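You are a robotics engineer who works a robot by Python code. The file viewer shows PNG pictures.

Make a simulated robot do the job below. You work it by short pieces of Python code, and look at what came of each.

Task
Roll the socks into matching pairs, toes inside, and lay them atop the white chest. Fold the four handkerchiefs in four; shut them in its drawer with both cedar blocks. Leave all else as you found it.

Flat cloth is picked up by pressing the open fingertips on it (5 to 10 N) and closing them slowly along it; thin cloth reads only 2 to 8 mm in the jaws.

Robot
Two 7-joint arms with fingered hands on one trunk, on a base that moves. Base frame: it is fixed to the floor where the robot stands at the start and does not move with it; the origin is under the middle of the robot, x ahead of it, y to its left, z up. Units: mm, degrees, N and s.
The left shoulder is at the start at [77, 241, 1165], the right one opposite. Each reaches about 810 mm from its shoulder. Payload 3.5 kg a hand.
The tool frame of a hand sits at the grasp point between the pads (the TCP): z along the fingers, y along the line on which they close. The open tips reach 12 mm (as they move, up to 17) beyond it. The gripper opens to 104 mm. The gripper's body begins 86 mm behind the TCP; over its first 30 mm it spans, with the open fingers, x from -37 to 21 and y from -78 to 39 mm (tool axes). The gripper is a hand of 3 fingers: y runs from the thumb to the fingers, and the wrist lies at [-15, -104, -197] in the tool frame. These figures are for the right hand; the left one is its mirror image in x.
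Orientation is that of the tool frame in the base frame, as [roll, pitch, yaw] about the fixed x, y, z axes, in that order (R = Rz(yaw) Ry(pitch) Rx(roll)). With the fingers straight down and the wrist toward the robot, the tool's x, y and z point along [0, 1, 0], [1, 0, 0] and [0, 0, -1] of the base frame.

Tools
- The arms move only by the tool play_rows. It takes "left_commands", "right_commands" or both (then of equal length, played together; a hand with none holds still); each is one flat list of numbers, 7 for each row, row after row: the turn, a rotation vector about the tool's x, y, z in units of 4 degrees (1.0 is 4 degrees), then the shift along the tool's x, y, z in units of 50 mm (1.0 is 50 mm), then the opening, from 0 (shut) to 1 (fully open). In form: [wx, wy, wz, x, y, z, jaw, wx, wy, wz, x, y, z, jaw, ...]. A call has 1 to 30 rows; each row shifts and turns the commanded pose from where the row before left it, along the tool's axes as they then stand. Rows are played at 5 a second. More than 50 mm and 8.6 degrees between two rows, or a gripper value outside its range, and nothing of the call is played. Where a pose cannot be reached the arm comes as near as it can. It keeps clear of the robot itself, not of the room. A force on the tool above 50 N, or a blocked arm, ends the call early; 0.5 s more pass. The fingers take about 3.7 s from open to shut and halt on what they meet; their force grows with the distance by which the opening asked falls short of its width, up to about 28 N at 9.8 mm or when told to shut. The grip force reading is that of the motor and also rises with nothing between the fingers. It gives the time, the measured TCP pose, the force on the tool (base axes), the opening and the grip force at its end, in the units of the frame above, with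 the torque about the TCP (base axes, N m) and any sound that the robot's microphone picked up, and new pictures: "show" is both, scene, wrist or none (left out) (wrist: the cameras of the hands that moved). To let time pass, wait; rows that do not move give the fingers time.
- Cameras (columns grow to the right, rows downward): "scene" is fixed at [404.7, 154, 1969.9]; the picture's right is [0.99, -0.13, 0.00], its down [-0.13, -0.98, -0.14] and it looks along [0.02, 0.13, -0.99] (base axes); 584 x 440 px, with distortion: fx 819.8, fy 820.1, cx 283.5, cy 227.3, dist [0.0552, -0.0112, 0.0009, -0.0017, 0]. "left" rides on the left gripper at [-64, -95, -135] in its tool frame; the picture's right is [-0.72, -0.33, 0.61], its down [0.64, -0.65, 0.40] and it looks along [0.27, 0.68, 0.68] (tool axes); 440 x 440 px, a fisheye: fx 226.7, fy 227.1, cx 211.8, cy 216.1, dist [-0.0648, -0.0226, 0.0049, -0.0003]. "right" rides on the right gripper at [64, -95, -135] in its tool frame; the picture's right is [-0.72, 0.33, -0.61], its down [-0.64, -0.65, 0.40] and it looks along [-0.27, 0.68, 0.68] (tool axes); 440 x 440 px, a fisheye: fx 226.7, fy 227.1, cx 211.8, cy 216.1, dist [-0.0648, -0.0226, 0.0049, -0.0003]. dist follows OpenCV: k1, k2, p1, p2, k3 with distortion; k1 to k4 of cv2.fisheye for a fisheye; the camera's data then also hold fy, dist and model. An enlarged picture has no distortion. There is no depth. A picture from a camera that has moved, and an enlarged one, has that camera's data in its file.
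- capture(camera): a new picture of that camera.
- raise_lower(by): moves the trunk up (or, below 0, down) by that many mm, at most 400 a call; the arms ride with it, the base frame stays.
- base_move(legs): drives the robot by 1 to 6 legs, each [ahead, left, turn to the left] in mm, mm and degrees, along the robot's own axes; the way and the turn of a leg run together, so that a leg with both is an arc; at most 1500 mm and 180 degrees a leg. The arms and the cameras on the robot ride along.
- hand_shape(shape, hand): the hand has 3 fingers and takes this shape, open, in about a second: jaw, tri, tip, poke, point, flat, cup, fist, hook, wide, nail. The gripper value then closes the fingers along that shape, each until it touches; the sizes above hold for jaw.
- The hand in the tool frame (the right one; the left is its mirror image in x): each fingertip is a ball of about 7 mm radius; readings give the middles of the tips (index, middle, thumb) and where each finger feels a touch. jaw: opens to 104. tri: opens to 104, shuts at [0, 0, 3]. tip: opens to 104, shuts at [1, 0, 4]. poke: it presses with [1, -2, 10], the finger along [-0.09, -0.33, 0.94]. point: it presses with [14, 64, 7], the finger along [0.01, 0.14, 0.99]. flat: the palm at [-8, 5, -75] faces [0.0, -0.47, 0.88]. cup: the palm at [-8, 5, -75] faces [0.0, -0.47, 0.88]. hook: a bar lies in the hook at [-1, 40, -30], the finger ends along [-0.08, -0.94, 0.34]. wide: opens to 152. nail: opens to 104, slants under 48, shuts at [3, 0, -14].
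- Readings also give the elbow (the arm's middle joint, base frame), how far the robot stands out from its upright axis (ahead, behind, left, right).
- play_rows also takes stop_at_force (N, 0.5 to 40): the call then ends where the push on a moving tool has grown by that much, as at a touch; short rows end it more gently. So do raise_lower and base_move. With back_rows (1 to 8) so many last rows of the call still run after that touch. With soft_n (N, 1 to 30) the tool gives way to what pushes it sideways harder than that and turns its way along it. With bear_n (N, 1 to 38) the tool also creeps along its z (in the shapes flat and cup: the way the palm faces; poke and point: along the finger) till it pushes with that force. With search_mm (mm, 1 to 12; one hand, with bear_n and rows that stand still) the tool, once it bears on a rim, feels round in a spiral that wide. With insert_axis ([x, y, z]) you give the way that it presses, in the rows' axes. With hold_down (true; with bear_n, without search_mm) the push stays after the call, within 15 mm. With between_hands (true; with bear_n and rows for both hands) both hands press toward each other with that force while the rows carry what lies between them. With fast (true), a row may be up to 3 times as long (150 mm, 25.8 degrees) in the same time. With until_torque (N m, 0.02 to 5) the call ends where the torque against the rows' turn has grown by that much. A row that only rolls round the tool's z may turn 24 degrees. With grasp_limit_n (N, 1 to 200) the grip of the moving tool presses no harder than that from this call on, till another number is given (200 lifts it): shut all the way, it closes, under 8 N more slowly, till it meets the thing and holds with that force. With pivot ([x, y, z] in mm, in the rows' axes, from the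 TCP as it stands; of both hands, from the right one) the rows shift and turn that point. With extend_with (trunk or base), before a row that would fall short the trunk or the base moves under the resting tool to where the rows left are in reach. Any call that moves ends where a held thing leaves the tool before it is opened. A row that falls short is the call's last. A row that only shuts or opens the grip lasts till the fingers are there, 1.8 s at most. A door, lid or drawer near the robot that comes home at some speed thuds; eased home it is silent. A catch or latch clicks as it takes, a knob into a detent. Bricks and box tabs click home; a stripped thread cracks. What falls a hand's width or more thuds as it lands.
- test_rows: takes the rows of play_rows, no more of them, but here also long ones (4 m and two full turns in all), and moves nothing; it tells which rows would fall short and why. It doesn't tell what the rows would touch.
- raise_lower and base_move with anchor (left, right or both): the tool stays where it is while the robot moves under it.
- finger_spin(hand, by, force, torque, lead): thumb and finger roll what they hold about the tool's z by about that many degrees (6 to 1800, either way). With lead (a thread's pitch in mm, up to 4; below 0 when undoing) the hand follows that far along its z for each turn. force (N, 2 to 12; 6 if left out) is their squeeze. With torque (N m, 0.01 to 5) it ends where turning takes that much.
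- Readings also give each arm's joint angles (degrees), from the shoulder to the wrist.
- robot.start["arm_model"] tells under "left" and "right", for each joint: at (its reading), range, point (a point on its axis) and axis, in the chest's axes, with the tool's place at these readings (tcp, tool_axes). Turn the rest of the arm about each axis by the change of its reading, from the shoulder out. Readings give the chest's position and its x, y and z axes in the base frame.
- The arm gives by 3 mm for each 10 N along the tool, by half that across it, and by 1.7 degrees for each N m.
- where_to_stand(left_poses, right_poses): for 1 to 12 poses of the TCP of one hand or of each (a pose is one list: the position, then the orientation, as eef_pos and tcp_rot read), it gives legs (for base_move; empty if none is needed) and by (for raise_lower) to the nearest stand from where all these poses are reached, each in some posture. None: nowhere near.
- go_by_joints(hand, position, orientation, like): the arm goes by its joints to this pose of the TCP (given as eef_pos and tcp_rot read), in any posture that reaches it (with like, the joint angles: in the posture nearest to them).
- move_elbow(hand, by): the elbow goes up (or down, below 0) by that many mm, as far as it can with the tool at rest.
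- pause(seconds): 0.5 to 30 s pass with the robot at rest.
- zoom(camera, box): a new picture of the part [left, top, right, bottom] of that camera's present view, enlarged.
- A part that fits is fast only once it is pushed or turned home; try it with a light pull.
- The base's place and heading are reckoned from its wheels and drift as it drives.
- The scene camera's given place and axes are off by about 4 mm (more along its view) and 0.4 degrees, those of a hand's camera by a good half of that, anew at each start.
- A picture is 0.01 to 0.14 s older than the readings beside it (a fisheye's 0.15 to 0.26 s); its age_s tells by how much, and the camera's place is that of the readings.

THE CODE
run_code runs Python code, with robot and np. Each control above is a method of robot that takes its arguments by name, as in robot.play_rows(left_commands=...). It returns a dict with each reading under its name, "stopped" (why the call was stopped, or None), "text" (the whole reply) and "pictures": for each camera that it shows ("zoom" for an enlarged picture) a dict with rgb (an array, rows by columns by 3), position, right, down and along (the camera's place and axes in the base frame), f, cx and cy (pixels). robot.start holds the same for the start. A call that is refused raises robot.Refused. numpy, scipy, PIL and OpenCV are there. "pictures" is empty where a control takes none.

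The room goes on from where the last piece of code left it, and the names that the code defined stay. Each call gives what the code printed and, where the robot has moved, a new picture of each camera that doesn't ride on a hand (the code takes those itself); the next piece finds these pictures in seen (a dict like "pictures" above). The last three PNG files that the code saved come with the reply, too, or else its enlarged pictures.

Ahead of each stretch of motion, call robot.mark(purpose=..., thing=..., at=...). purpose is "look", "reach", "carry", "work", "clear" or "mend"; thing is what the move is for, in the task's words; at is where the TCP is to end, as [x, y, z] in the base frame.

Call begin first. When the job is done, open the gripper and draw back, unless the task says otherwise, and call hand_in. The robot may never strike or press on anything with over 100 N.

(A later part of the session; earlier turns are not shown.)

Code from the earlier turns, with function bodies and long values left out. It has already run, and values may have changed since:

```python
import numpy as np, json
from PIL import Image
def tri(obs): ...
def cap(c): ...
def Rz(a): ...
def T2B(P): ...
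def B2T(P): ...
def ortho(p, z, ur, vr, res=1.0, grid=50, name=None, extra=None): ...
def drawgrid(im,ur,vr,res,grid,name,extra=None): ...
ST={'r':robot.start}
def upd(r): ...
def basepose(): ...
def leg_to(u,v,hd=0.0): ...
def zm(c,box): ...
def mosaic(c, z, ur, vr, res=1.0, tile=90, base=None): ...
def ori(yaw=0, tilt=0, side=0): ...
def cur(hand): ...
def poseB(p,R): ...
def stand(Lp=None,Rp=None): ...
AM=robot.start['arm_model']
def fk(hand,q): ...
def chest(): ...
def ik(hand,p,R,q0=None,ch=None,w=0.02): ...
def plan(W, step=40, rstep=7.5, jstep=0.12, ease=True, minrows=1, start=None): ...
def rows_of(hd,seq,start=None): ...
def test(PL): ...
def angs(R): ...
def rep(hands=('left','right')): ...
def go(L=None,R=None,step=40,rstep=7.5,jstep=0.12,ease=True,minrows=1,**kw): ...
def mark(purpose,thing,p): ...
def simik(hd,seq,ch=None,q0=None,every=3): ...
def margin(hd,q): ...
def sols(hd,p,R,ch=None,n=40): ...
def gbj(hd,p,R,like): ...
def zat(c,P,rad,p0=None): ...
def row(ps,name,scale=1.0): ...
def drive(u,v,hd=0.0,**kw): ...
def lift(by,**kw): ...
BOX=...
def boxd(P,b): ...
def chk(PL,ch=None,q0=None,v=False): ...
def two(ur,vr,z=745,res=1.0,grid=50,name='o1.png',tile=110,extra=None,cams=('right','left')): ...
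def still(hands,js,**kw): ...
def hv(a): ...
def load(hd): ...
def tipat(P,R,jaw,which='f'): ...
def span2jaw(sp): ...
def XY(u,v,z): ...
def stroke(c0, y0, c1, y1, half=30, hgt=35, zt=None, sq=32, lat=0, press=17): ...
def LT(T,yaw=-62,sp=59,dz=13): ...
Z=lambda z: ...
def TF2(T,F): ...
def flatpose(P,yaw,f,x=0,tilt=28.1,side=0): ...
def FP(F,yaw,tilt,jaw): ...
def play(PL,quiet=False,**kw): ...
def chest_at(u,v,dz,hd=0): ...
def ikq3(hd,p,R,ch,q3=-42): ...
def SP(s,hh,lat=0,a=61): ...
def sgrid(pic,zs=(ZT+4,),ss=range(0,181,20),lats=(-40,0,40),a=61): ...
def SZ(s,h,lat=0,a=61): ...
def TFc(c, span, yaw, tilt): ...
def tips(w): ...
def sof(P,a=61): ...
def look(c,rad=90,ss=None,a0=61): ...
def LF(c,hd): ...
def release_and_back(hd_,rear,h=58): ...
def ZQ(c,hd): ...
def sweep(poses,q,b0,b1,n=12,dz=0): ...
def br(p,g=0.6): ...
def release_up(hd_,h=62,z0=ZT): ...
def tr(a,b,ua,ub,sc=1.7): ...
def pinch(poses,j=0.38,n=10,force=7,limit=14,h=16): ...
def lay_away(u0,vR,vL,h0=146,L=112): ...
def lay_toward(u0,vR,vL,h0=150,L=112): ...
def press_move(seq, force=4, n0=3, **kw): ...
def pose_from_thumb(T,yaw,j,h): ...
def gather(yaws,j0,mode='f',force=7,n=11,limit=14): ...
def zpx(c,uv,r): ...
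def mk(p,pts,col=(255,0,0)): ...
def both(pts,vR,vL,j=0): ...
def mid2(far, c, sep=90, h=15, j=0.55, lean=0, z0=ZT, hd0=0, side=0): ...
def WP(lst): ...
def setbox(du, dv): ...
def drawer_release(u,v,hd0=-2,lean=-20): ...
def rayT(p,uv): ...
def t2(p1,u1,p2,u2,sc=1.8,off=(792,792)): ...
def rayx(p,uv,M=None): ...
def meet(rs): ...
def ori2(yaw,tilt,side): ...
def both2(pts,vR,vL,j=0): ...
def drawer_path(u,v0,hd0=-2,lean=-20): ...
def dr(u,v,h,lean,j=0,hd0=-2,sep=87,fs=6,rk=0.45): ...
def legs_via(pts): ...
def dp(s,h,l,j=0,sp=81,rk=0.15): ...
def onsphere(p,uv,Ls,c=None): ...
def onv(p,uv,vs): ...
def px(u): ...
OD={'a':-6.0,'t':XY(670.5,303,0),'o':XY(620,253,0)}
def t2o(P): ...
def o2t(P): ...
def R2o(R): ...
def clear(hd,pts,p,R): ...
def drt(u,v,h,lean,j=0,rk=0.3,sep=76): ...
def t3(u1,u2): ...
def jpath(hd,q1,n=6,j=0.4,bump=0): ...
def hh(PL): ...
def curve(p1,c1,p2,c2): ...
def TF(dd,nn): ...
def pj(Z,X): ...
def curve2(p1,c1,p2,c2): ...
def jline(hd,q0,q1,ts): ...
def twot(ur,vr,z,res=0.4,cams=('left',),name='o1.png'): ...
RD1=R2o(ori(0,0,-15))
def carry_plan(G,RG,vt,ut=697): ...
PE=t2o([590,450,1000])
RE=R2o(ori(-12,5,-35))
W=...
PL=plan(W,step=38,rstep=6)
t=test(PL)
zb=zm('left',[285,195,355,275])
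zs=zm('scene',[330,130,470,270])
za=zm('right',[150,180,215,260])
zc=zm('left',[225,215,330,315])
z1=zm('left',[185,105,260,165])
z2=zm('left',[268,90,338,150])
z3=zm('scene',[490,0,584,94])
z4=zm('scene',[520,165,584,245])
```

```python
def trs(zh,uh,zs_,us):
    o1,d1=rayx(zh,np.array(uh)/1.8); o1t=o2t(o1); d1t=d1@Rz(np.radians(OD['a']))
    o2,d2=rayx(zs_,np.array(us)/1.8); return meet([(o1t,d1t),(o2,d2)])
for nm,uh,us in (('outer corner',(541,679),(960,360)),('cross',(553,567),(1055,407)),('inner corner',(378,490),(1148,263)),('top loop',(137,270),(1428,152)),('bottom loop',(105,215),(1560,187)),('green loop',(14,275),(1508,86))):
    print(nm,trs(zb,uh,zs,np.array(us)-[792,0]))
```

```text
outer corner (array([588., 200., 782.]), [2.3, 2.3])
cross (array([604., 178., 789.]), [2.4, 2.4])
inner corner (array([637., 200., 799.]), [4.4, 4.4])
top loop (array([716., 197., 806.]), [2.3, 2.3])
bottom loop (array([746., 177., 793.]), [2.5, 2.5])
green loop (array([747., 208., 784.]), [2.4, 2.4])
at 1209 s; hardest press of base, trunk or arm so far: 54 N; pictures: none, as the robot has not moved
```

```python
rep()
print(BOX)
s=cap('scene'); l=cap('left'); r_=cap('right')
row([s,l,r_],'a.png',1.2)
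z=zm('scene',[150,0,584,330]); row([z],'b.png',1.0)
print(chest())
```

```text
left p [ 549.6  407.9 1000.9] yaw/tilt/side [-18.8   5.3 -35. ] F [-0.5  0.7 -0.4] w 89.9 grip 0.0 tips [[-5.6, 53.4, 4.2], [10.6, 51.7, 4.1], [0.0, -53.9, 3.5]] q [75.3, 85.7, -68.3, 102.2, 120.4, -44.0, 3.6] elb [ 205.  643. 1154.]
right p [ 432.2 -194.   991.9] yaw/tilt/side [68.2 17.7 -2.9] F [ 0.5 -0.5  0.8] w 1.0 grip 0.0 tips [[5.5, 8.0, 4.0], [-11.1, 9.1, 3.9], [0.5, -9.2, 3.3]] q [127.5, 77.4, -125.5, 108.7, -36.7, 47.6, 108.6] elb [ 114. -423. 1192.]
t 1209.4 stopped None []
{'table': ([495, -200, 700], [1185, 1615, 745]), 'wall': ([1185, -2000, 0], [1400, 3000, 2500]), 'front': ([np.int64(526), np.int64(-185), np.int64(745)], [np.int64(545), np.int64(436), np.int64(918)]), 'frontb': ([np.int64(545), np.int64(-140), np.int64(745)], [np.int64(555), np.int64(414), np.int64(890)]), 'sideL': ([np.int64(545), np.int64(406), np.int64(745)], [np.int64(790), np.int64(416), np.int64(892)]), 'sideR': ([np.int64(545), np.int64(-142), np.int64(745)], [np.int64(790), np.int64(-132), np.int64(892)]), 'chest': ([np.int64(780), np.int64(-175), np.int64(895)], [np.int64(1065), np.int64(432), np.int64(970)]), 'floor': ([np.int64(545), np.int64(-140), np.int64(700)], [np.int64(1065), np.int64(414), np.int64(766)])}
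(array([  72.51,  116.11, 1167.8 ]), array([[ 0.98,  0.12,  0.16],
       [-0.12,  0.99, -0.02],
       [-0.16, -0.  ,  0.99]]))
at 1209 s; hardest press of base, trunk or arm so far: 54 N; pictures: a.png, b.png
```

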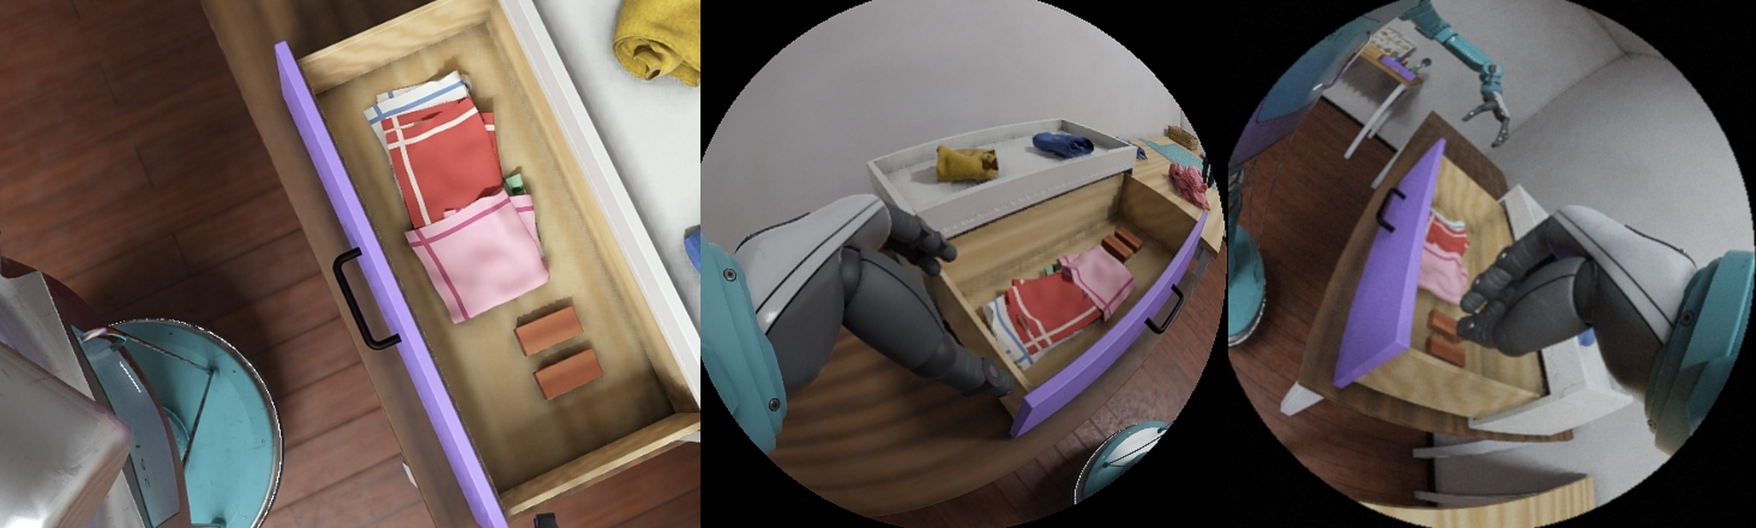

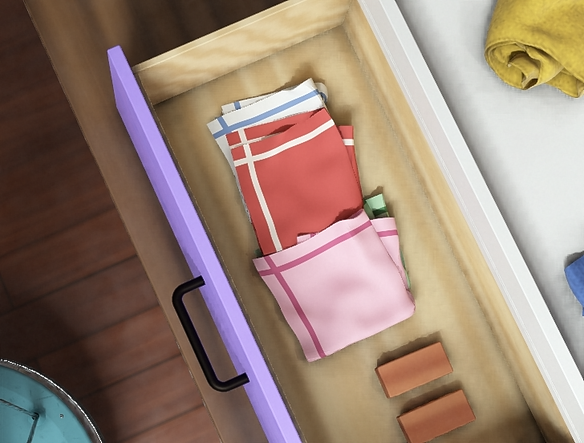

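```python
def trial(hd,yaw,tilt,side,v=120,z=880,verbose=False):
    R=R2o(ori(yaw,tilt,side))
    W={hd:[(t2o([470,-90 if hd=='right' else 360,975]),None,0.0),(t2o([470,v-(40 if hd=='right' else -40),z+25]),R,None),(t2o([497,v,z]),R,None),(t2o([755,v,z]),R,None)]}
    PL=plan(W)
    print((yaw,tilt,side),'fingers dir',(ori(yaw,tilt,side)[:,2]).round(2),end=' ')
    chk(PL,v=verbose); return PL
for a in [(80,10,-50),(80,20,-60),(70,25,-50),(90,20,-60),(60,30,-45),(90,0,-60),(75,35,-55)]:
    trial('right',*a)
for a in [(-12,55,-10),(-30,50,0),(-45,40,20),(-20,45,-20)]:
    trial('left',*a,v=150)
```

```text
(80, 10, -50) fingers dir [ 0.77  0.04 -0.63] right rows 20 ikerr 33.7 jmargin 2 clear ('cam-front', -24, 17) q [  45.   -1.  -28.   78. -146.   48.  102.] elb [ 261. -130.  935.]
(80, 20, -60) fingers dir [ 0.86  0.2  -0.47] right rows 21 ikerr 29.8 jmargin 2 clear ('hand-front', -40, 16) q [  43.    5.  -31.   76. -123.   36.   79.] elb [ 250. -158.  928.]
(70, 25, -50) fingers dir [ 0.8   0.16 -0.58] right rows 20 ikerr 29.6 jmargin 2 clear ('hand-front', -31, 15) q [  42.    1.  -26.   77. -132.   40.   93.] elb [ 249. -139.  925.]
(90, 20, -60) fingers dir [ 0.81  0.34 -0.47] right rows 22 ikerr 16.1 jmargin 2 clear ('hand-front', -40, 16) q [  90.   20. -115.   69. -124.  -17.  147.] elb [ 339. -236. 1105.]
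(60, 30, -45) fingers dir [ 0.78  0.13 -0.61] right rows 19 ikerr 33.5 jmargin 2 clear ('hand-front', -31, 14) q [  37.   -9.  -14.   79. -142.   43.   93.] elb [233. -90. 916.]
(90, 0, -60) fingers dir [ 0.87 -0.   -0.5 ] right rows 22 ikerr 42.5 jmargin 2 clear ('hand-front', -33, 17) q [  41.   -3.  -26.   80. -152.   45.   92.] elb [ 246. -117.  923.]
(75, 35, -55) fingers dir [ 0.8   0.38 -0.47] right rows 21 ikerr 13.5 jmargin 2 clear ('hand-front', -40, 15) q [  81.   22. -103.   67. -136.  -18.  158.] elb [ 326. -244. 1070.]
(-12, 55, -10) fingers dir [ 0.78 -0.27 -0.56] left rows 26 ikerr 50.2 jmargin 2 clear ('fore2-front', -55, 25) q [  74.   23. -105.   83.  -40.  -61.  131.] elb [ 388.  412. 1035.]
(-30, 50, 0) fingers dir [ 0.66 -0.38 -0.64] left rows 26 ikerr 35.1 jmargin 2 clear ('fore2-front', -46, 24) q [  79.   29. -107.   83.  -52.  -37.  134.] elb [ 391.  445. 1063.]
(-45, 40, 20) fingers dir [ 0.64 -0.27 -0.72] left rows 29 ikerr 34.3 jmargin 2 clear ('hand-front', -26, 23) q [ 78.  32. -97.  82. -45. -14. 102.] elb [ 388.  456. 1065.]
(-20, 45, -20) fingers dir [ 0.58 -0.47 -0.66] left rows 24 ikerr 37.5 jmargin 2 clear ('fore2-front', -36, 22) q [ 75.  30. -99.  85. -35. -39. 135.] elb [ 384.  446. 1048.]
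at 1209 s; hardest press of base, trunk or arm so far: 54 N; pictures: none, as the robot has not moved
```

```python
res=[]
for yaw in (0,15,30,45,60):
  for tilt in (10,20,30,40,50):
    for side in (0,-15,-30):
        R=R2o(ori(yaw,tilt,side)); q=np.array([84,31,-114,131,-1,-59,87.]); me=0; mm=999; qs=[]
        for u in (470,520,600,680,760):
            q,e,pts=ik('right',t2o([u,110,870]),R,q); me=max(me,e); mm=min(mm,margin('right',q).min()); qs.append((q.round(0),o2t(pts[3]).round(0),o2t(pts[5]).round(0)))
        if me<1 and mm>5: print((yaw,tilt,side),ori(yaw,tilt,side)[:,2].round(2),round(me,1),round(mm),qs[0],qs[-1])
print(AM['right']['range'])
```

```text
[  73.,   15., -124.,  131.,  -33., -103.,   72.]), array([ 430., -192., 1018.]), array([276.,  32., 950.])) (array([  86.,   15., -114.,   80.,  -20.,  -47.,   88.]), array([ 459., -188., 1086.]), array([566.,  32., 950.]))
(30, 50, 0) [ 0.66  0.38 -0.64] 0.0 15 (array([  64.,   29., -121.,  129.,  -53.,  -85.,  101.]), array([ 387., -263.,  993.]), array([289., -12., 917.])) (array([  79.,   20., -108.,   76.,  -47.,  -40.,  132.]), array([ 443., -214., 1055.]), array([579., -12., 917.]))
(30, 50, -15) [ 0.75  0.24 -0.62] 0.0 15 (array([  66.,   25., -123.,  129.,  -51.,  -90.,   86.]), array([ 400., -243.,  997.]), array([282.,  -1., 919.])) (array([  81.,   18., -112.,   77.,  -44.,  -44.,  117.]), array([ 448., -207., 1063.]), array([572.,  -1., 919.]))
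(30, 50, -30) [ 0.82  0.1  -0.56] 0.0 16 (array([  69.,   20., -127.,  128.,  -49.,  -95.,   73.]), array([ 413., -219., 1002.]), array([276.,  10., 918.])) (array([  83.,   16., -116.,   77.,  -41.,  -47.,  103.]), array([ 453., -196., 1070.]), array([566.,  10., 918.]))
(45, 10, 0) [ 0.12  0.12 -0.98] 0.1 10 (array([  93.,   29., -113.,  134.,   20.,  -61.,   83.]), array([ 446., -259., 1125.]), array([ 384.,    2., 1046.])) (array([  92.,   12., -103.,   58.,   89.,  -27.,    3.]), array([ 468., -173., 1120.]), array([ 674.,    2., 1046.]))
(45, 10, -15) [ 0.3  -0.06 -0.95] 0.0 9 (array([  92.,   19., -113.,  135.,   17.,  -80.,   79.]), array([ 461., -212., 1118.]), array([ 351.,   35., 1044.])) (array([  99.,   10., -115.,   67.,   57.,  -27.,   36.]), array([ 472., -162., 1149.]), array([ 641.,   35., 1044.]))
(45, 10, -30) [ 0.47 -0.23 -0.85] 0.0 11 (array([  90.,    9., -116.,  133.,   14.,  -97.,   73.]), array([ 467., -160., 1106.]), array([ 320.,   66., 1030.])) (array([  96.,    8., -113.,   72.,   34.,  -40.,   45.]), array([ 472., -152., 1138.]), array([ 610.,   66., 1030.]))
(45, 20, 0) [ 0.24  0.24 -0.94] 0.0 8 (array([  86.,   33., -114.,  136.,    0.,  -62.,   86.]), array([ 429., -280., 1092.]), array([ 364.,  -18., 1020.])) (array([ 102.,   11., -129.,   66.,   27.,   -2.,   85.]), array([ 471., -176., 1162.]), array([ 654.,  -18., 1020.]))
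(45, 20, -15) [ 0.41  0.07 -0.91] 0.0 7 (array([  87.,   24., -117.,  137.,   -1.,  -79.,   79.]), array([ 447., -237., 1090.]), array([ 336.,   10., 1018.])) (array([  99.,   13., -120.,   73.,   24.,  -19.,   69.]), array([ 470., -183., 1148.]), array([ 626.,   10., 1018.]))
(45, 20, -30) [ 0.57 -0.09 -0.81] 0.0 8 (array([  86.,   14., -120.,  136.,   -3.,  -94.,   72.]), array([ 458., -188., 1083.]), array([ 309.,   36., 1007.])) (array([  96.,   12., -117.,   77.,   13.,  -34.,   63.]), array([ 470., -177., 1134.]), array([ 599.,   36., 1007.]))
(45, 30, 0) [ 0.35  0.35 -0.87] 0.0 8 (array([  78.,   37., -115.,  136.,  -19.,  -60.,   90.]), array([ 406., -298., 1061.]), array([347., -34., 989.])) (array([  88.,   20., -108.,   70.,   -7.,   -6.,   97.]), array([ 456., -216., 1101.]), array([637., -34., 989.]))
(45, 30, -15) [ 0.51  0.2  -0.84] 0.0 7 (array([  80.,   29., -119.,  137.,  -20.,  -75.,   80.]), array([ 427., -262., 1062.]), array([325., -12., 988.])) (array([  90.,   19., -111.,   75.,   -8.,  -18.,   87.]), array([ 459., -212., 1108.]), array([615., -12., 988.]))
(45, 30, -30) [ 0.66  0.05 -0.75] 0.0 8 (array([  81.,   21., -124.,  136.,  -22.,  -88.,   71.]), array([ 443., -221., 1059.]), array([304.,   9., 980.])) (array([  91.,   17., -115.,   79.,  -12.,  -30.,   80.]), array([ 463., -200., 1112.]), array([594.,   9., 980.]))
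(45, 40, 0) [ 0.45  0.45 -0.77] 0.0 10 (array([  72.,   39., -116.,  134.,  -40.,  -59.,   98.]), array([ 386., -309., 1038.]), array([334., -47., 954.])) (array([ 72.,  23., -86.,  70., -45.,  -4., 114.]), array([ 428., -230., 1034.]), array([624., -47., 954.]))
(45, 40, -15) [ 0.59  0.31 -0.74] 0.0 10 (array([  74.,   33., -121.,  134.,  -39.,  -70.,   84.]), array([ 406., -283., 1040.]), array([319., -31., 955.])) (array([  80.,   23., -101.,   74.,  -45.,  -17.,  111.]), array([ 442., -228., 1065.]), array([609., -31., 955.]))
(45, 40, -30) [ 0.73  0.18 -0.66] 0.0 10 (array([  76.,   27., -126.,  134.,  -39.,  -80.,   72.]), array([ 422., -253., 1040.]), array([303., -16., 950.])) (array([  86.,   20., -112.,   77.,  -41.,  -28.,  101.]), array([ 452., -216., 1085.]), array([593., -16., 950.]))
(45, 50, -15) [ 0.66  0.42 -0.62] 0.0 15 (array([  72.,   35., -125.,  129.,  -57.,  -68.,   94.]), array([ 395., -291., 1030.]), array([317., -46., 919.])) (array([  84.,   20., -117.,   69.,  -74.,  -33.,  150.]), array([ 451., -215., 1078.]), array([607., -46., 919.]))
(45, 50, -30) [ 0.77  0.31 -0.56] 0.0 14 (array([  74.,   31., -128.,  130.,  -56.,  -73.,   79.]), array([ 407., -273., 1031.]), array([308., -37., 918.])) (array([  86.,   19., -119.,   72.,  -69.,  -36.,  130.]), array([ 453., -211., 1082.]), array([598., -37., 918.]))
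(60, 10, -15) [ 0.31  0.02 -0.95] 0.1 9 (array([  99.,   24., -119.,  135.,   15.,  -60.,   72.]), array([ 456., -239., 1150.]), array([ 375.,    7., 1044.])) (array([  93.,   13., -105.,   61.,   88.,  -24.,  -14.]), array([ 469., -176., 1126.]), array([ 664.,    7., 1044.]))
(60, 10, -30) [ 0.51 -0.1  -0.85] 0.0 8 (array([  96.,   16., -121.,  136.,    9.,  -79.,   67.]), array([ 466., -198., 1132.]), array([ 337.,   29., 1030.])) (array([ 105.,    7., -129.,   72.,   34.,  -18.,   50.]), array([ 473., -154., 1177.]), array([ 626.,   29., 1030.]))
(60, 20, 0) [ 0.17  0.3  -0.94] 0.0 12 (array([  94.,   37., -119.,  132.,    2.,  -39.,   81.]), array([ 425., -299., 1126.]), array([ 400.,  -41., 1020.])) (array([  99.,    9., -130.,   51.,   14.,   22.,   91.]), array([ 472., -162., 1147.]), array([ 690.,  -41., 1020.]))
(60, 20, -15) [ 0.38  0.17 -0.91] 0.0 8 (array([  93.,   31., -121.,  136.,   -3.,  -56.,   74.]), array([ 439., -272., 1120.]), array([ 366.,  -21., 1018.])) (array([ 101.,   12., -126.,   65.,   11.,    3.,   78.]), array([ 471., -180., 1155.]), array([ 656.,  -21., 1018.]))
(60, 20, -30) [ 0.58  0.06 -0.81] 0.0 6 (array([  91.,   23., -124.,  138.,   -9.,  -73.,   67.]), array([ 452., -235., 1109.]), array([ 334.,   -3., 1007.])) (array([  98.,   15., -121.,   74.,    2.,  -13.,   69.]), array([ 468., -190., 1145.]), array([ 624.,   -3., 1007.]))
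(60, 30, 0) [ 0.25  0.43 -0.87] 0.0 12 (array([  82.,   43., -114.,  132.,  -18.,  -35.,   86.]), array([ 395., -325., 1083.]), array([389., -61., 989.])) (array([  86.,   17., -103.,   54.,  -10.,   20.,   91.]), array([ 458., -200., 1090.]), array([679., -61., 989.]))
(60, 30, -15) [ 0.44  0.32 -0.84] 0.0 9 (array([  85.,   38., -120.,  135.,  -22.,  -50.,   78.]), array([ 414., -302., 1088.]), array([362., -46., 988.])) (array([  86.,   20., -102.,   65.,  -18.,    6.,   85.]), array([ 454., -216., 1090.]), array([652., -46., 988.]))
(60, 30, -30) [ 0.62  0.22 -0.75] 0.0 8 (array([  86.,   31., -126.,  136.,  -27.,  -64.,   69.]), array([ 430., -272., 1085.]), array([335., -31., 980.])) (array([  86.,   21., -105.,   72.,  -29.,   -6.,   83.]), array([ 452., -222., 1089.]), array([625., -31., 980.]))
(60, 40, 0) [ 0.32  0.56 -0.77] 0.0 15 (array([  69.,   47., -107.,  129.,  -42.,  -30.,   98.]), array([ 362., -341., 1046.]), array([380., -77., 954.])) (array([ 68.,  18., -70.,  53., -37.,  27.,  92.]), array([ 429., -203., 1020.]), array([670., -77., 954.]))
(60, 40, -15) [ 0.49  0.46 -0.74] 0.0 13 (array([  77.,   43., -118.,  131.,  -44.,  -43.,   88.]), array([ 387., -323., 1061.]), array([360., -66., 955.])) (array([ 65.,  20., -69.,  61., -46.,  19.,  86.]), array([ 420., -214., 1010.]), array([650., -66., 955.]))
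(60, 40, -30) [ 0.65  0.37 -0.66] 0.0 11 (array([  80.,   37., -126.,  133.,  -46.,  -54.,   77.]), array([ 407., -301., 1067.]), array([342., -55., 950.])) (array([  92.,   18., -124.,   67.,  -92.,  -25.,  158.]), array([ 461., -207., 1111.]), array([632., -55., 950.]))
[[-66.0, 170.0], [-23.0, 147.0], [-147.0, 147.0], [2.0, 144.0], [-164.0, 164.0], [-115.0, 115.0], [-172.0, 172.0]]
at 1209 s; hardest press of base, trunk or arm so far: 54 N; pictures: none, as the robot has not moved
```

```python
RP=R2o(ori(45,20,-15))
qp,e,_=ik('right',t2o([458,120,850]),RP,[87,24,-117,137,-1,-79,79]); print(qp.round(0),e)
q0=np.array(ST['r']['right_joint angles'],float)
for t,(p,R) in zip(np.linspace(0,1,9),jline('right',q0,qp,np.linspace(0,1,9))):
    print(round(t,2),o2t(p).round(0),angs(Rz(np.radians(7))@R).round(0))
s=cap('scene'); l=cap('left'); r_=cap('right')
def overlay(p,pts,scale=2):
    I=Image.fromarray(p['rgb']).resize((p['rgb'].shape[1]*scale,p['rgb'].shape[0]*scale),Image.LANCZOS); return I
zs=zm('scene',[250,190,370,310]); zl=zm('left',[345,215,425,295]); zr=zm('right',[100,140,180,220]); row([zs,zl,zr],'a.png',1.0)
print([x['rgb'].shape for x in (zs,zl,zr)])
```

```text
[  83.   21. -118.  135.   -5.  -81.   80.] 0.0015423723952037627
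0.0 [ 545. -161.  992.] [75. 18. -3.]
0.12 [ 570. -102.  983.] [73. 22. -7.]
0.25 [584. -46. 970.] [70. 26. -9.]
0.38 [588.   4. 953.] [ 66.  29. -10.]
0.5 [580.  47. 933.] [ 61.  31. -11.]
0.62 [563.  80. 910.] [ 56.  31. -11.]
0.75 [536. 104. 887.] [ 51.  29. -11.]
0.88 [500. 117. 866.] [ 48.  25. -13.]
1.0 [458. 120. 850.] [ 45.  20. -15.]
[(443, 584, 3), (440, 440, 3), (440, 440, 3)]
at 1209 s; hardest press of base, trunk or arm so far: 54 N; pictures: a.png
```

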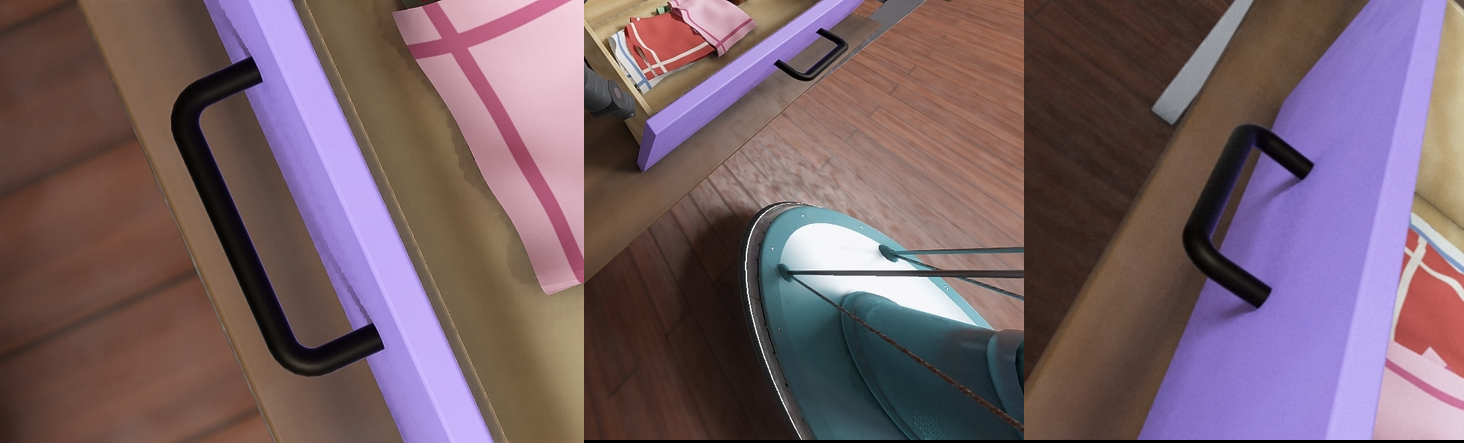

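```python
def rt(p,uv,hand=True):
    o,d=rayx(p,uv)
    if hand: o=o2t(o); d=Rz(np.radians(7))@d
    return o,d
# left root, right root, left corner, right corner
S=[(258,69),(378,337),(187,112),(292,360)]; L=[(778-584,64),(820-584,32),(806-584,77),(845-584,44)]; Rr=[(1307-1024,171),(1265-1024,298),(1248-1024,136),(1198-1024,243)]
for a,b,c in zip(S,L,Rr):
    print(meet([rt(zs,a,False),rt(zl,b),rt(zr,c)]), meet([rt(zl,b),rt(zr,c)]))
```

```text
(array([524., 189., 839.]), [4.3, 6.7, 4.7]) (array([523., 184., 839.]), [4.8, 4.8])
(array([525.,  78., 841.]), [4.2, 6.7, 5.3]) (array([523.,  73., 841.]), [5.0, 5.0])
(array([493., 183., 840.]), [5.5, 6.6, 5.4]) (array([492., 176., 839.]), [4.0, 4.0])
(array([493.,  83., 844.]), [4.6, 5.4, 5.3]) (array([492.,  76., 843.]), [3.7, 3.7])
at 1209 s; hardest press of base, trunk or arm so far: 54 N; pictures: none, as the robot has not moved
```

```python
Pm=t2o([462,70,950]); Rm=R2o(ori(50,24,-13)); Pp=t2o([446,120,830])
qm,e,_=ik('right',Pm,Rm,[95,35,-118,130,-5,-55,80]); print(qm.round(0),e)
JL=jline('right',q0,qm,np.linspace(0,1,7)[1:])
for p,R in JL: print(o2t(p).round(0),angs(Rz(np.radians(7))@R).round(0))
W={'right':[(p,R,0.0) for p,R in JL]+[(t2o([446,112,870]),RP,None),(Pp,RP,None)]}
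PL=plan(W,step=36)
chk(PL,v=True); print(hh(PL)); print(test(PL))
```

```text
[ 125.   27. -136.  142.   -0.  -50.  104.] 38.114509774425926
[ 561.  -86. 1004.] [74. 23. -5.]
[ 562.  -20. 1007.] [71. 27. -6.]
[ 553.   32. 1001.] [68. 29. -5.]
[536.  68. 986.] [63. 28. -5.]
[515.  85. 964.] [58. 25. -6.]
[490.  82. 940.] [ 54.  21. -10.]
right 0 [ 440. -176.  996.] [ 127.   76. -125.  110.  -36.   44.  109.] [ 123. -420. 1195.] ('hand-front', 119) 0.0
right 1 [ 448. -154. 1000.] [ 126.   73. -124.  112.  -35.   39.  109.] [ 134. -418. 1199.] ('hand-front', 121) 0.0
right 2 [ 455. -129. 1003.] [ 124.   71. -124.  114.  -34.   34.  110.] [ 147. -414. 1202.] ('hand-front', 122) 0.0
right 3 [ 461. -100. 1005.] [ 123.   68. -123.  116.  -33.   27.  112.] [ 162. -408. 1206.] ('hand-front', 123) 0.0
right 4 [ 466.  -67. 1007.] [ 123.   64. -124.  119.  -33.   19.  114.] [ 180. -401. 1212.] ('hand-front', 122) 0.0
right 5 [ 466.  -33. 1006.] [ 125.   58. -127.  122.  -33.    9.  118.] [ 201. -388. 1225.] ('hand-front', 119) 0.0
right 6 [ 463.    2. 1000.] [ 127.   51. -132.  126.  -30.   -3.  119.] [ 227. -367. 1244.] ('hand-front', 113) 0.0
right 7 [452.  34. 987.] [ 129.   42. -137.  131.  -23.  -18.  118.] [ 256. -335. 1266.] ('hand-front', 102) 0.0
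right 8 [433.  54. 965.] [ 130.   31. -140.  136.  -14.  -35.  116.] [ 285. -294. 1283.] ('hand-front', 91) 0.0
right 9 [410.  55. 942.] [ 130.   23. -142.  142.   -5.  -49.  114.] [ 305. -257. 1291.] ('hand-front', 89) 0.0
right 10 [390.  63. 919.] [ 126.   14. -142.  142.   -3.  -60.  117.] [ 330. -212. 1279.] ('hand-front', 88) 8.9
right 11 [374.  78. 895.] [ 119.    5. -140.  142.    1.  -75.  117.] [ 352. -169. 1246.] ('hand-front', 94) 6.9
right 12 [367.  89. 872.] [ 113.   -0. -140.  140.    4.  -84.  117.] [ 362. -140. 1214.] ('hand-front', 96) 0.0
right 13 [367.  95. 850.] [ 109.   -2. -141.  137.    2.  -85.  118.] [ 365. -130. 1192.] ('hand-front', 93) 0.0
right 14 [368.  98. 830.] [ 105.   -4. -143.  134.   -0.  -85.  118.] [ 366. -124. 1174.] ('hand-front', 91) 0.0
right rows 15 ikerr 8.9 jmargin 2 clear ('hand-front', 88, 10) q [ 105.   -4. -143.  134.   -0.  -85.  118.] elb [ 366. -124. 1174.]
[553, 530, 504, 475, 442, 409, 375, 347, 333, 342, 347, 346, 346, 349, 354]
right hand would fall short: row 12, 13 (row 12: the arm would meet the robot's body; short by 12.0 mm and 1.0 degrees; another posture of the arm reaches the last pose; with extend_with the robot looks for a place from which the rows are in reach)
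right fingertips at the last pose, as now bent (base frame): [[328.0, 206.0, 828.0], [342.0, 198.0, 833.0], [324.0, 189.0, 825.0]]
at 1209 s; hardest press of base, trunk or arm so far: 54 N; pictures: scene
```

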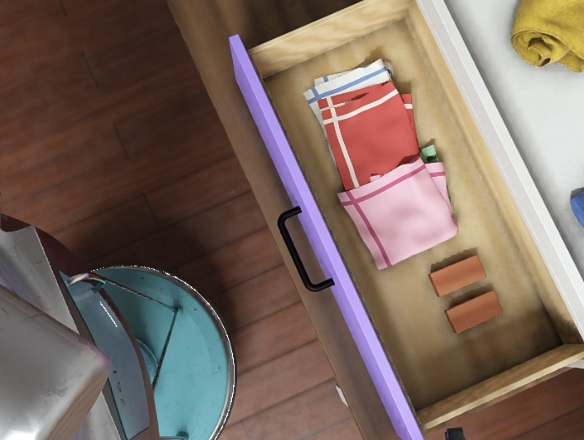

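```python
def mk(yaw,tilt,side,v=125,z=830,u0=450):
    R=R2o(ori(yaw,tilt,side))
    W={'right':[(t2o([478,-50,965]),None,0.0),(t2o([u0,v-45,z+55]),R,None),(t2o([u0,v,z]),R,None)]}
    A=plan(W,step=42)
    B=plan({'right':[(t2o([720,v,z]),R,0.0)]},step=45,ease=False,start={'right':A['right'][-1]})
    return A,B
for a in [(75,18,-3),(85,18,-8),(95,18,-10),(95,30,-10),(105,25,-10),(75,5,-10),(90,5,-10),(60,10,-5),(110,10,-15),(120,20,-20)]:
    A,B=mk(*a); PL={'right':A['right']+B['right']}
    print(a,end=' '); chk(PL); print('   ',test(PL).split('\n')[0][:230])
```

```text
(75, 18, -3) right rows 16 ikerr 0.1 jmargin 2 clear ('hand-front', -40, 11) q [  89.   10. -113.   47.  -18.   32.   95.] elb [ 353. -185. 1098.]
    every row is in reach
(85, 18, -8) right rows 16 ikerr 0.1 jmargin 2 clear ('hand-front', -42, 11) q [  84.    7. -101.   37.  -29.   44.   87.] elb [ 351. -169. 1080.]
    every row is in reach
(95, 18, -10) right rows 16 ikerr 81.3 jmargin 2 clear ('hand-front', -45, 11) q [ 106.    8. -145.   76.  -91.  -20.  170.] elb [ 360. -184. 1176.]
    right hand would fall short: row 16 (row 16: the arm is stretched; short by 6.0 mm and 0.0 degrees; the last pose is in reach with the trunk moved by -100.0 mm; with extend_with the robot looks for a place from which the rows are 
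(95, 30, -10) right rows 16 ikerr 14.9 jmargin 9 clear ('hand-front', -45, 11) q [ 77.  -2. -81.  11. -32.  68.  65.] elb [ 346. -121. 1056.]
    right hand would fall short: row 16 (row 16: the arm is stretched; short by 23.0 mm and 0.0 degrees; the last pose is in reach with the trunk moved by -100.0 mm; with extend_with the robot looks for a place from which the rows are
(105, 25, -10) right rows 17 ikerr 29.5 jmargin 9 clear ('hand-front', -45, 12) q [ 80.  -3. -90.  11. -30.  71.  64.] elb [ 350. -115. 1067.]
    right hand would fall short: row 17 (row 17: joint 4 at its end (1 is at the shoulder); short by 47.0 mm and 0.0 degrees; the last pose is in reach with the trunk moved by -150.0 mm; with extend_with the robot looks for a place fr
(75, 5, -10) right rows 16 ikerr 0.4 jmargin 2 clear ('hand-front', -31, 11) q [  63.    1.  -41.   54. -123.   62.  129.] elb [ 319. -140. 1003.]
    every row is in reach
(90, 5, -10) right rows 16 ikerr 10.5 jmargin 2 clear ('hand-front', -37, 11) q [  95.   -2. -132.   36.   -8.   43.   87.] elb [ 364. -131. 1125.]
    every row is in reach
(60, 10, -5) right rows 16 ikerr 40.8 jmargin 2 clear ('hand-front', -32, 12) q [ 104.    4. -138.   62.   -2.    9.  110.] elb [ 364. -162. 1167.]
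    every row is in reach
(110, 10, -15) right rows 18 ikerr 13.4 jmargin 9 clear ('hand-front', -42, 13) q [ 83.  -6. -93.  11. -40.  68.  65.] elb [ 354.  -97. 1083.]
    right hand would fall short: row 18 (row 18: the arm is stretched; short by 21.0 mm and 0.0 degrees; the last pose is in reach with the trunk moved by -150.0 mm; with extend_with the robot looks for a place from which the rows are
(120, 20, -20) right rows 19 ikerr 36.6 jmargin 9 clear ('hand-front', -45, 14) q [ 82.  -4. -94.  11. -31.  75.  49.] elb [ 352. -110. 1073.]
    right hand would fall short: row 18, 19 (row 18: the arm is stretched; short by 13.0 mm and 0.0 degrees; the last pose is in reach with the trunk moved by -200.0 mm; with extend_with the robot looks for a place from which the rows
at 1209 s; hardest press of base, trunk or arm so far: 54 N; pictures: scene
```

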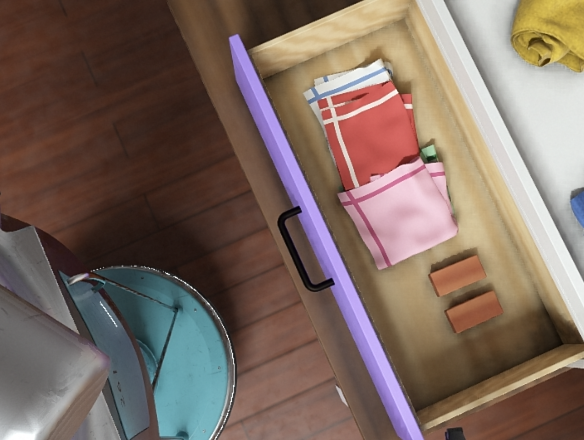

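```python
for a in [(72,18,-14),(75,20,-12),(78,18,-15)]:
    A,B=mk(*a,u0=446); PL={'right':A['right']+B['right']}
    print(a,end=' '); chk(A); print('   ',test(PL).split('\n')[0][:230])
    p,R,_=B['right'][-1]; q,e,pts=ik('right',p,R,[89,10,-113,47,-18,32,95]); print('   end wrist',o2t(pts[5]).round(0),'body',o2t(p+R@[-37,0,-86]).round(0),o2t(p+R@[-37,39,-116]).round(0),'elbow',o2t(pts[3]).round(0))
A,B=mk(75,20,-12,u0=446); chk(A,v=True)
for p,R,j in A['right']: print(o2t(p).round(0))
```

```text
(72, 18, -14) right rows 10 ikerr 0.4 jmargin 2 clear ('hand-front', 72, 9) q [  23.   27.  -53.  130. -154.   57.  167.] elb [ 130. -253.  898.]
    every row is in reach
   end wrist [649. -20. 984.] body [727.  95. 918.] [726. 124. 958.] elbow [ 465. -187. 1114.]
(75, 20, -12) right rows 10 ikerr 0.2 jmargin 2 clear ('hand-front', 67, 9) q [  28.   32.  -56.  128. -146.   50.  167.] elb [ 147. -275.  915.]
    every row is in reach
   end wrist [661. -31. 980.] body [731.  92. 917.] [730. 119. 957.] elbow [ 462. -188. 1097.]
(78, 18, -15) right rows 10 ikerr 0.1 jmargin 2 clear ('hand-front', 68, 9) q [  32.   33.  -60.  129. -147.   51.  167.] elb [ 162. -281.  924.]
    every row is in reach
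   end wrist [662. -26. 984.] body [729.  96. 919.] [724. 125. 958.] elbow [ 464. -185. 1103.]
right 0 [ 419. -171.  990.] [ 128.   78. -127.  115.  -40.   44.  113.] [ 110. -423. 1191.] ('hand-front', 115) 0.0
right 1 [ 404. -142.  984.] [ 129.   78. -128.  121.  -45.   38.  119.] [ 109. -423. 1191.] ('hand-front', 112) 0.0
right 2 [ 389. -109.  976.] [ 130.   76. -131.  128.  -52.   31.  127.] [ 117. -422. 1195.] ('hand-front', 109) 0.0
right 3 [379. -72. 964.] [ 131.   70. -136.  133.  -60.   21.  137.] [ 142. -414. 1211.] ('hand-front', 105) 0.0
right 4 [372. -33. 947.] [ 109.   68. -116.  138.  -98.   20.  170.] [ 166. -410. 1175.] ('hand-front', 97) 0.2
right 5 [367.   6. 925.] [  41.   55.  -47.  140. -117.   50.  170.] [ 152. -371. 1012.] ('hand-front', 89) 0.1
right 6 [364.  41. 900.] [  34.   45.  -47.  140. -130.   54.  170.] [ 151. -334.  964.] ('hand-front', 81) 0.0
right 7 [364.  68. 876.] [  31.   39.  -51.  137. -139.   54.  170.] [ 150. -309.  940.] ('hand-front', 75) 0.0
right 8 [366.  88. 851.] [  29.   35.  -54.  133. -143.   53.  168.] [ 148. -289.  925.] ('hand-front', 69) 0.0
right 9 [369. 103. 830.] [  28.   32.  -56.  128. -146.   50.  167.] [ 147. -275.  915.] ('hand-front', 67) 0.0
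right rows 10 ikerr 0.2 jmargin 2 clear ('hand-front', 67, 9) q [  28.   32.  -56.  128. -146.   50.  167.] elb [ 147. -275.  915.]
[ 529. -141.  990.]
[ 511. -114.  984.]
[492. -83. 976.]
[477. -47. 964.]
[466.  -9. 947.]
[456.  29. 925.]
[449.  63. 900.]
[445.  90. 876.]
[445. 110. 851.]
[446. 125. 830.]
at 1209 s; hardest press of base, trunk or arm so far: 54 N; pictures: scene
```

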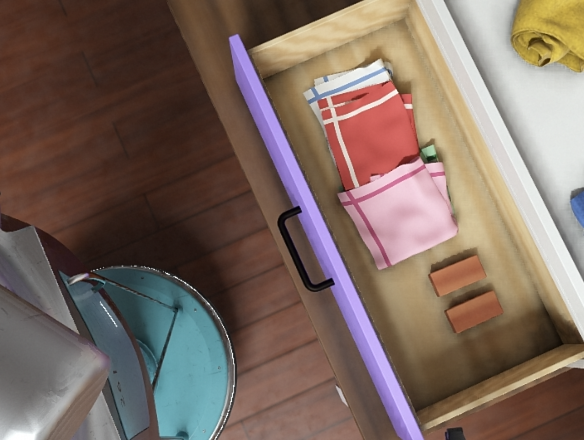

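```python
A,B=mk(72,18,-14,u0=448)
mark('reach','the drawer of the white chest',A['right'][-1][0])
play(A)
print(o2t(cur('right')[0]).round(0), o2t(B2T(ST['r']['right_elbow'])).round(0))
row([cap('scene'),cap('left'),cap('right')],'a.png',1.2)
```

```text
right p [371.2 103.1 829.8] yaw/tilt/side [ 64.8  18.2 -14.1] F [-0.5 -0.5  1.5] w 0.0 grip 2.6 tips [[6.3, 4.7, 4.2], [-11.2, 3.8, 3.6], [-1.6, -5.8, 2.7]] q [10.8, 16.7, -39.7, 129.8, -151.6, 64.2, 150.0] elb [  85. -197.  872.]
t 1214.4 stopped None []
[448. 126. 830.] [ 201. -207.  872.]
at 1214 s; hardest press of base, trunk or arm so far: 54 N; pictures: scene, a.png
```

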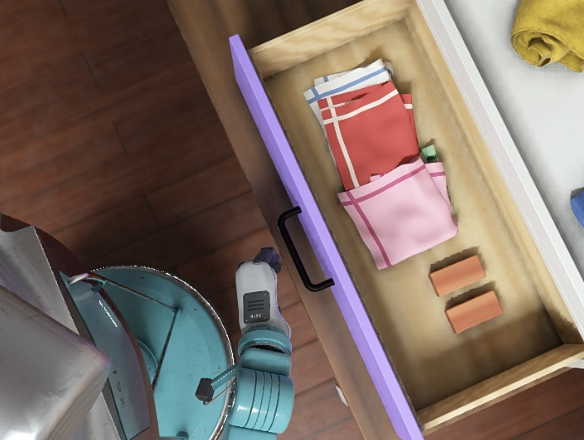

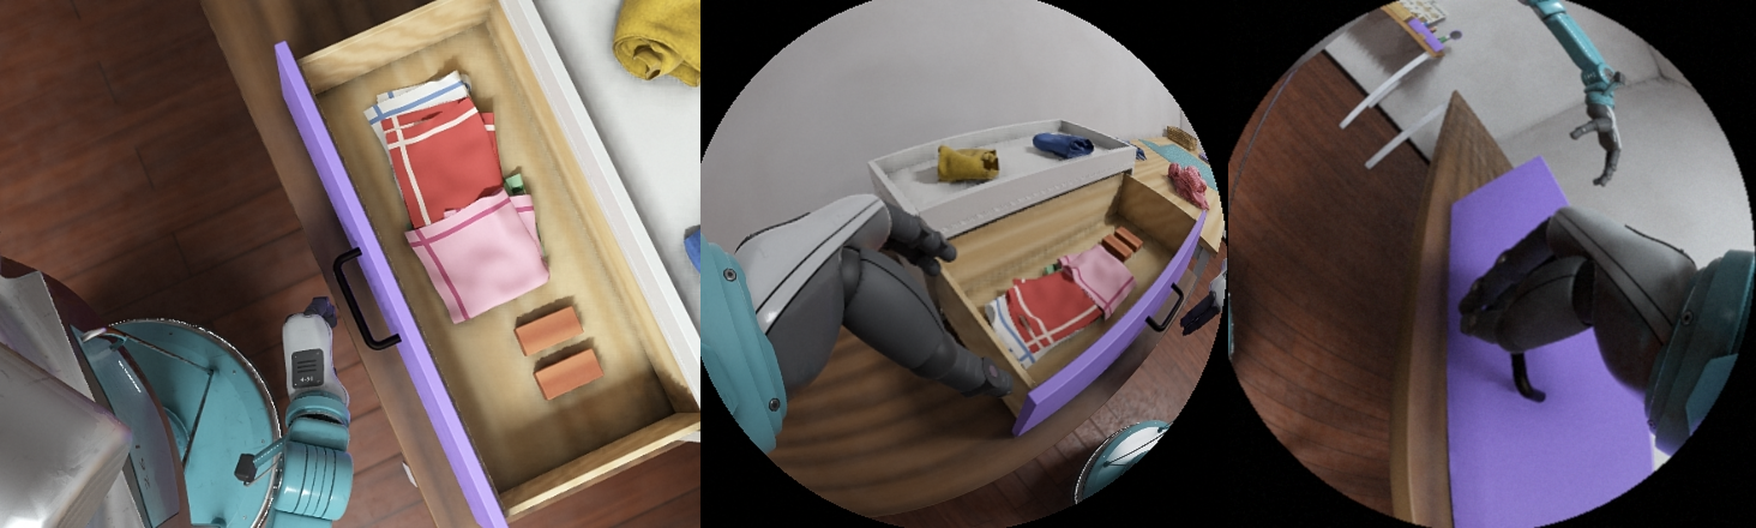

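```python
RP=R2o(ori(72,18,-14))
us=[456,464,472,481,492,505,520,536,552,568,584,600,616,632,646,658,668,676]
PL={'right':[(t2o([u,126,830]),RP,0.0) for u in us]}
q=None
for p,R,j in PL['right'][::4]+B['right'][-1:]:
    q,e,pts=ik('right',p,R,q); print(o2t(p).round(0),q.round(0),round(e,1),'elb',o2t(pts[3]).round(0),'wr',o2t(pts[5]).round(0))
t=test(PL); print(t)
if t.startswith('every'):
    mark('work','the drawer of the white chest',t2o([715,126,830]))
    play(PL)
    print(o2t(cur('right')[0]).round(0), o2t(B2T(ST['r']['right_elbow'])).round(0))
    row([cap('scene'),cap('left'),cap('right')],'a.png',1.2)
```

```text
[456. 126. 830.] [  12.   16.  -39.  128. -150.   64.  150.] 0.0 elb [ 209. -206.  872.] wr [385. -19. 984.]
[492. 126. 830.] [  18.   15.  -38.  122. -146.   64.  148.] 0.0 elb [ 237. -201.  876.] wr [421. -19. 984.]
[552. 126. 830.] [  26.   13.  -36.  110. -139.   62.  143.] 0.0 elb [ 281. -190.  888.] wr [481. -19. 984.]
[616. 126. 830.] [  35.   10.  -34.   96. -133.   60.  136.] 0.0 elb [ 325. -174.  907.] wr [545. -19. 984.]
[668. 126. 830.] [  43.    7.  -33.   81. -127.   58.  129.] 0.0 elb [ 360. -157.  929.] wr [597. -19. 984.]
[720. 125. 830.] [  52.    2.  -31.   63. -122.   56.  119.] 0.0 elb [ 395. -135.  961.] wr [649. -20. 984.]
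every row is in reach
right fingertips at the last pose, as now bent (base frame): [[549.0, 244.0, 827.0], [565.0, 241.0, 830.0], [555.0, 234.0, 826.0]]
right p [596.8  76.4 830.8] yaw/tilt/side [ 65.4  17.7 -13.9] F [-3.2  0.4  2.9] w 0.0 grip 3.2 tips [[6.4, 3.6, 4.1], [-11.2, 3.8, 3.6], [0.0, -5.7, 2.4]] q [48.3, 10.6, -40.6, 78.6, -121.6, 52.9, 131.8] elb [ 264. -187.  946.]
t 1218.4 stopped None [('right_touch', [None, [-16.9, 19.8, -0.8], None])]
[675. 126. 831.] [ 377. -175.  946.]
at 1218 s; hardest press of base, trunk or arm so far: 54 N; pictures: scene, a.png
```

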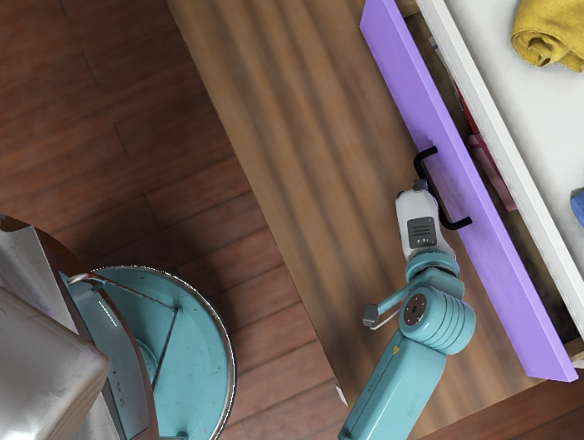

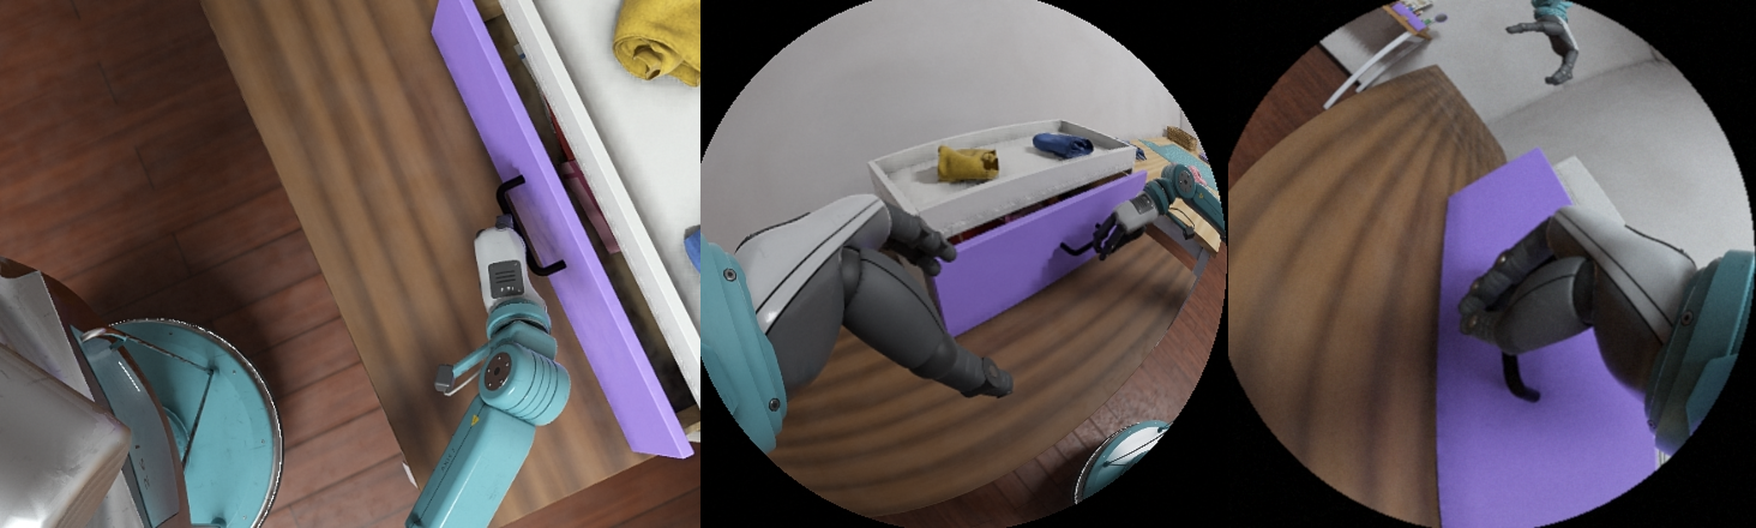

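```python
PL={'right':[(t2o([u,126,830]),RP,0.0) for u in np.arange(680,737,3.0)]}
t=test(PL); print(t)
play(PL,stop_at_force=8)
print(o2t(cur('right')[0]).round(1), o2t(B2T(ST['r']['right_elbow'])).round(0)); print(ST['r']['text'][:600])
row([cap('scene'),cap('left'),cap('right')],'a.png',1.2)
```

```text
every row is in reach
right fingertips at the last pose, as now bent (base frame): [[607.0, 252.0, 827.0], [624.0, 249.0, 831.0], [612.0, 241.0, 827.0]]
!! ['heard: thud']
right p [623.6  73.2 830.7] yaw/tilt/side [ 64.8  18.4 -14.2] F [-3.8 -0.6  2.7] w 0.0 grip 3.0 tips [[6.4, 3.6, 4.1], [-11.0, 3.3, 3.2], [0.0, -5.7, 2.4]] q [51.9, 8.0, -39.7, 69.7, -118.0, 51.3, 126.0] elb [ 280. -175.  959.]
t 1221.2 stopped stopped in row 11 (right hand): the force on the tool changed by as much as was asked; the commanded pose now lies on the row's line, as far along as the tool got [('right_touch', [None, [-17.7, 19.0, -2.8], None]), ('heard', 'thud')]
[702.6 126.7 830.7] [ 391. -161.  959.]
clock: 1221.2
left_eef_pos: [415.3, 543.2, 1001.2]
left_tcp_rot: [174.9, 35.0, 87.3]
left_force: [-0.9, 0.4, -0.2]
left_wrist_torque: [-0.04, -0.11, 0.08]
left_width: 89.9
left_finger_force: 0.0
left_shape: jaw
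left_fingertips: [[-5.6, 53.4, 4.2], [10.6, 51.7, 4.1], [0.0, -53.9, 3.5]]
left_joint angles: [77.6, 85.7, -70.7, 102.3, 120.4, -43.9, 3.7]
left_elbow: [20.0, 675.0, 1156.0]
right_eef_pos: [579.3, 242.3, 830.7]
right_tcp_rot: [161.6, 14.2, 170.8]
right_force: [-3.5, -1.6, 2.7]
right_wrist_torque: [-0.09, -0.02, 0.07]
right_width: 0.0
right_finger_force: 3.0
right_shape: jaw
right_finger
at 1221 s; hardest press of base, trunk or arm so far: 54 N; pictures: scene, a.png
```

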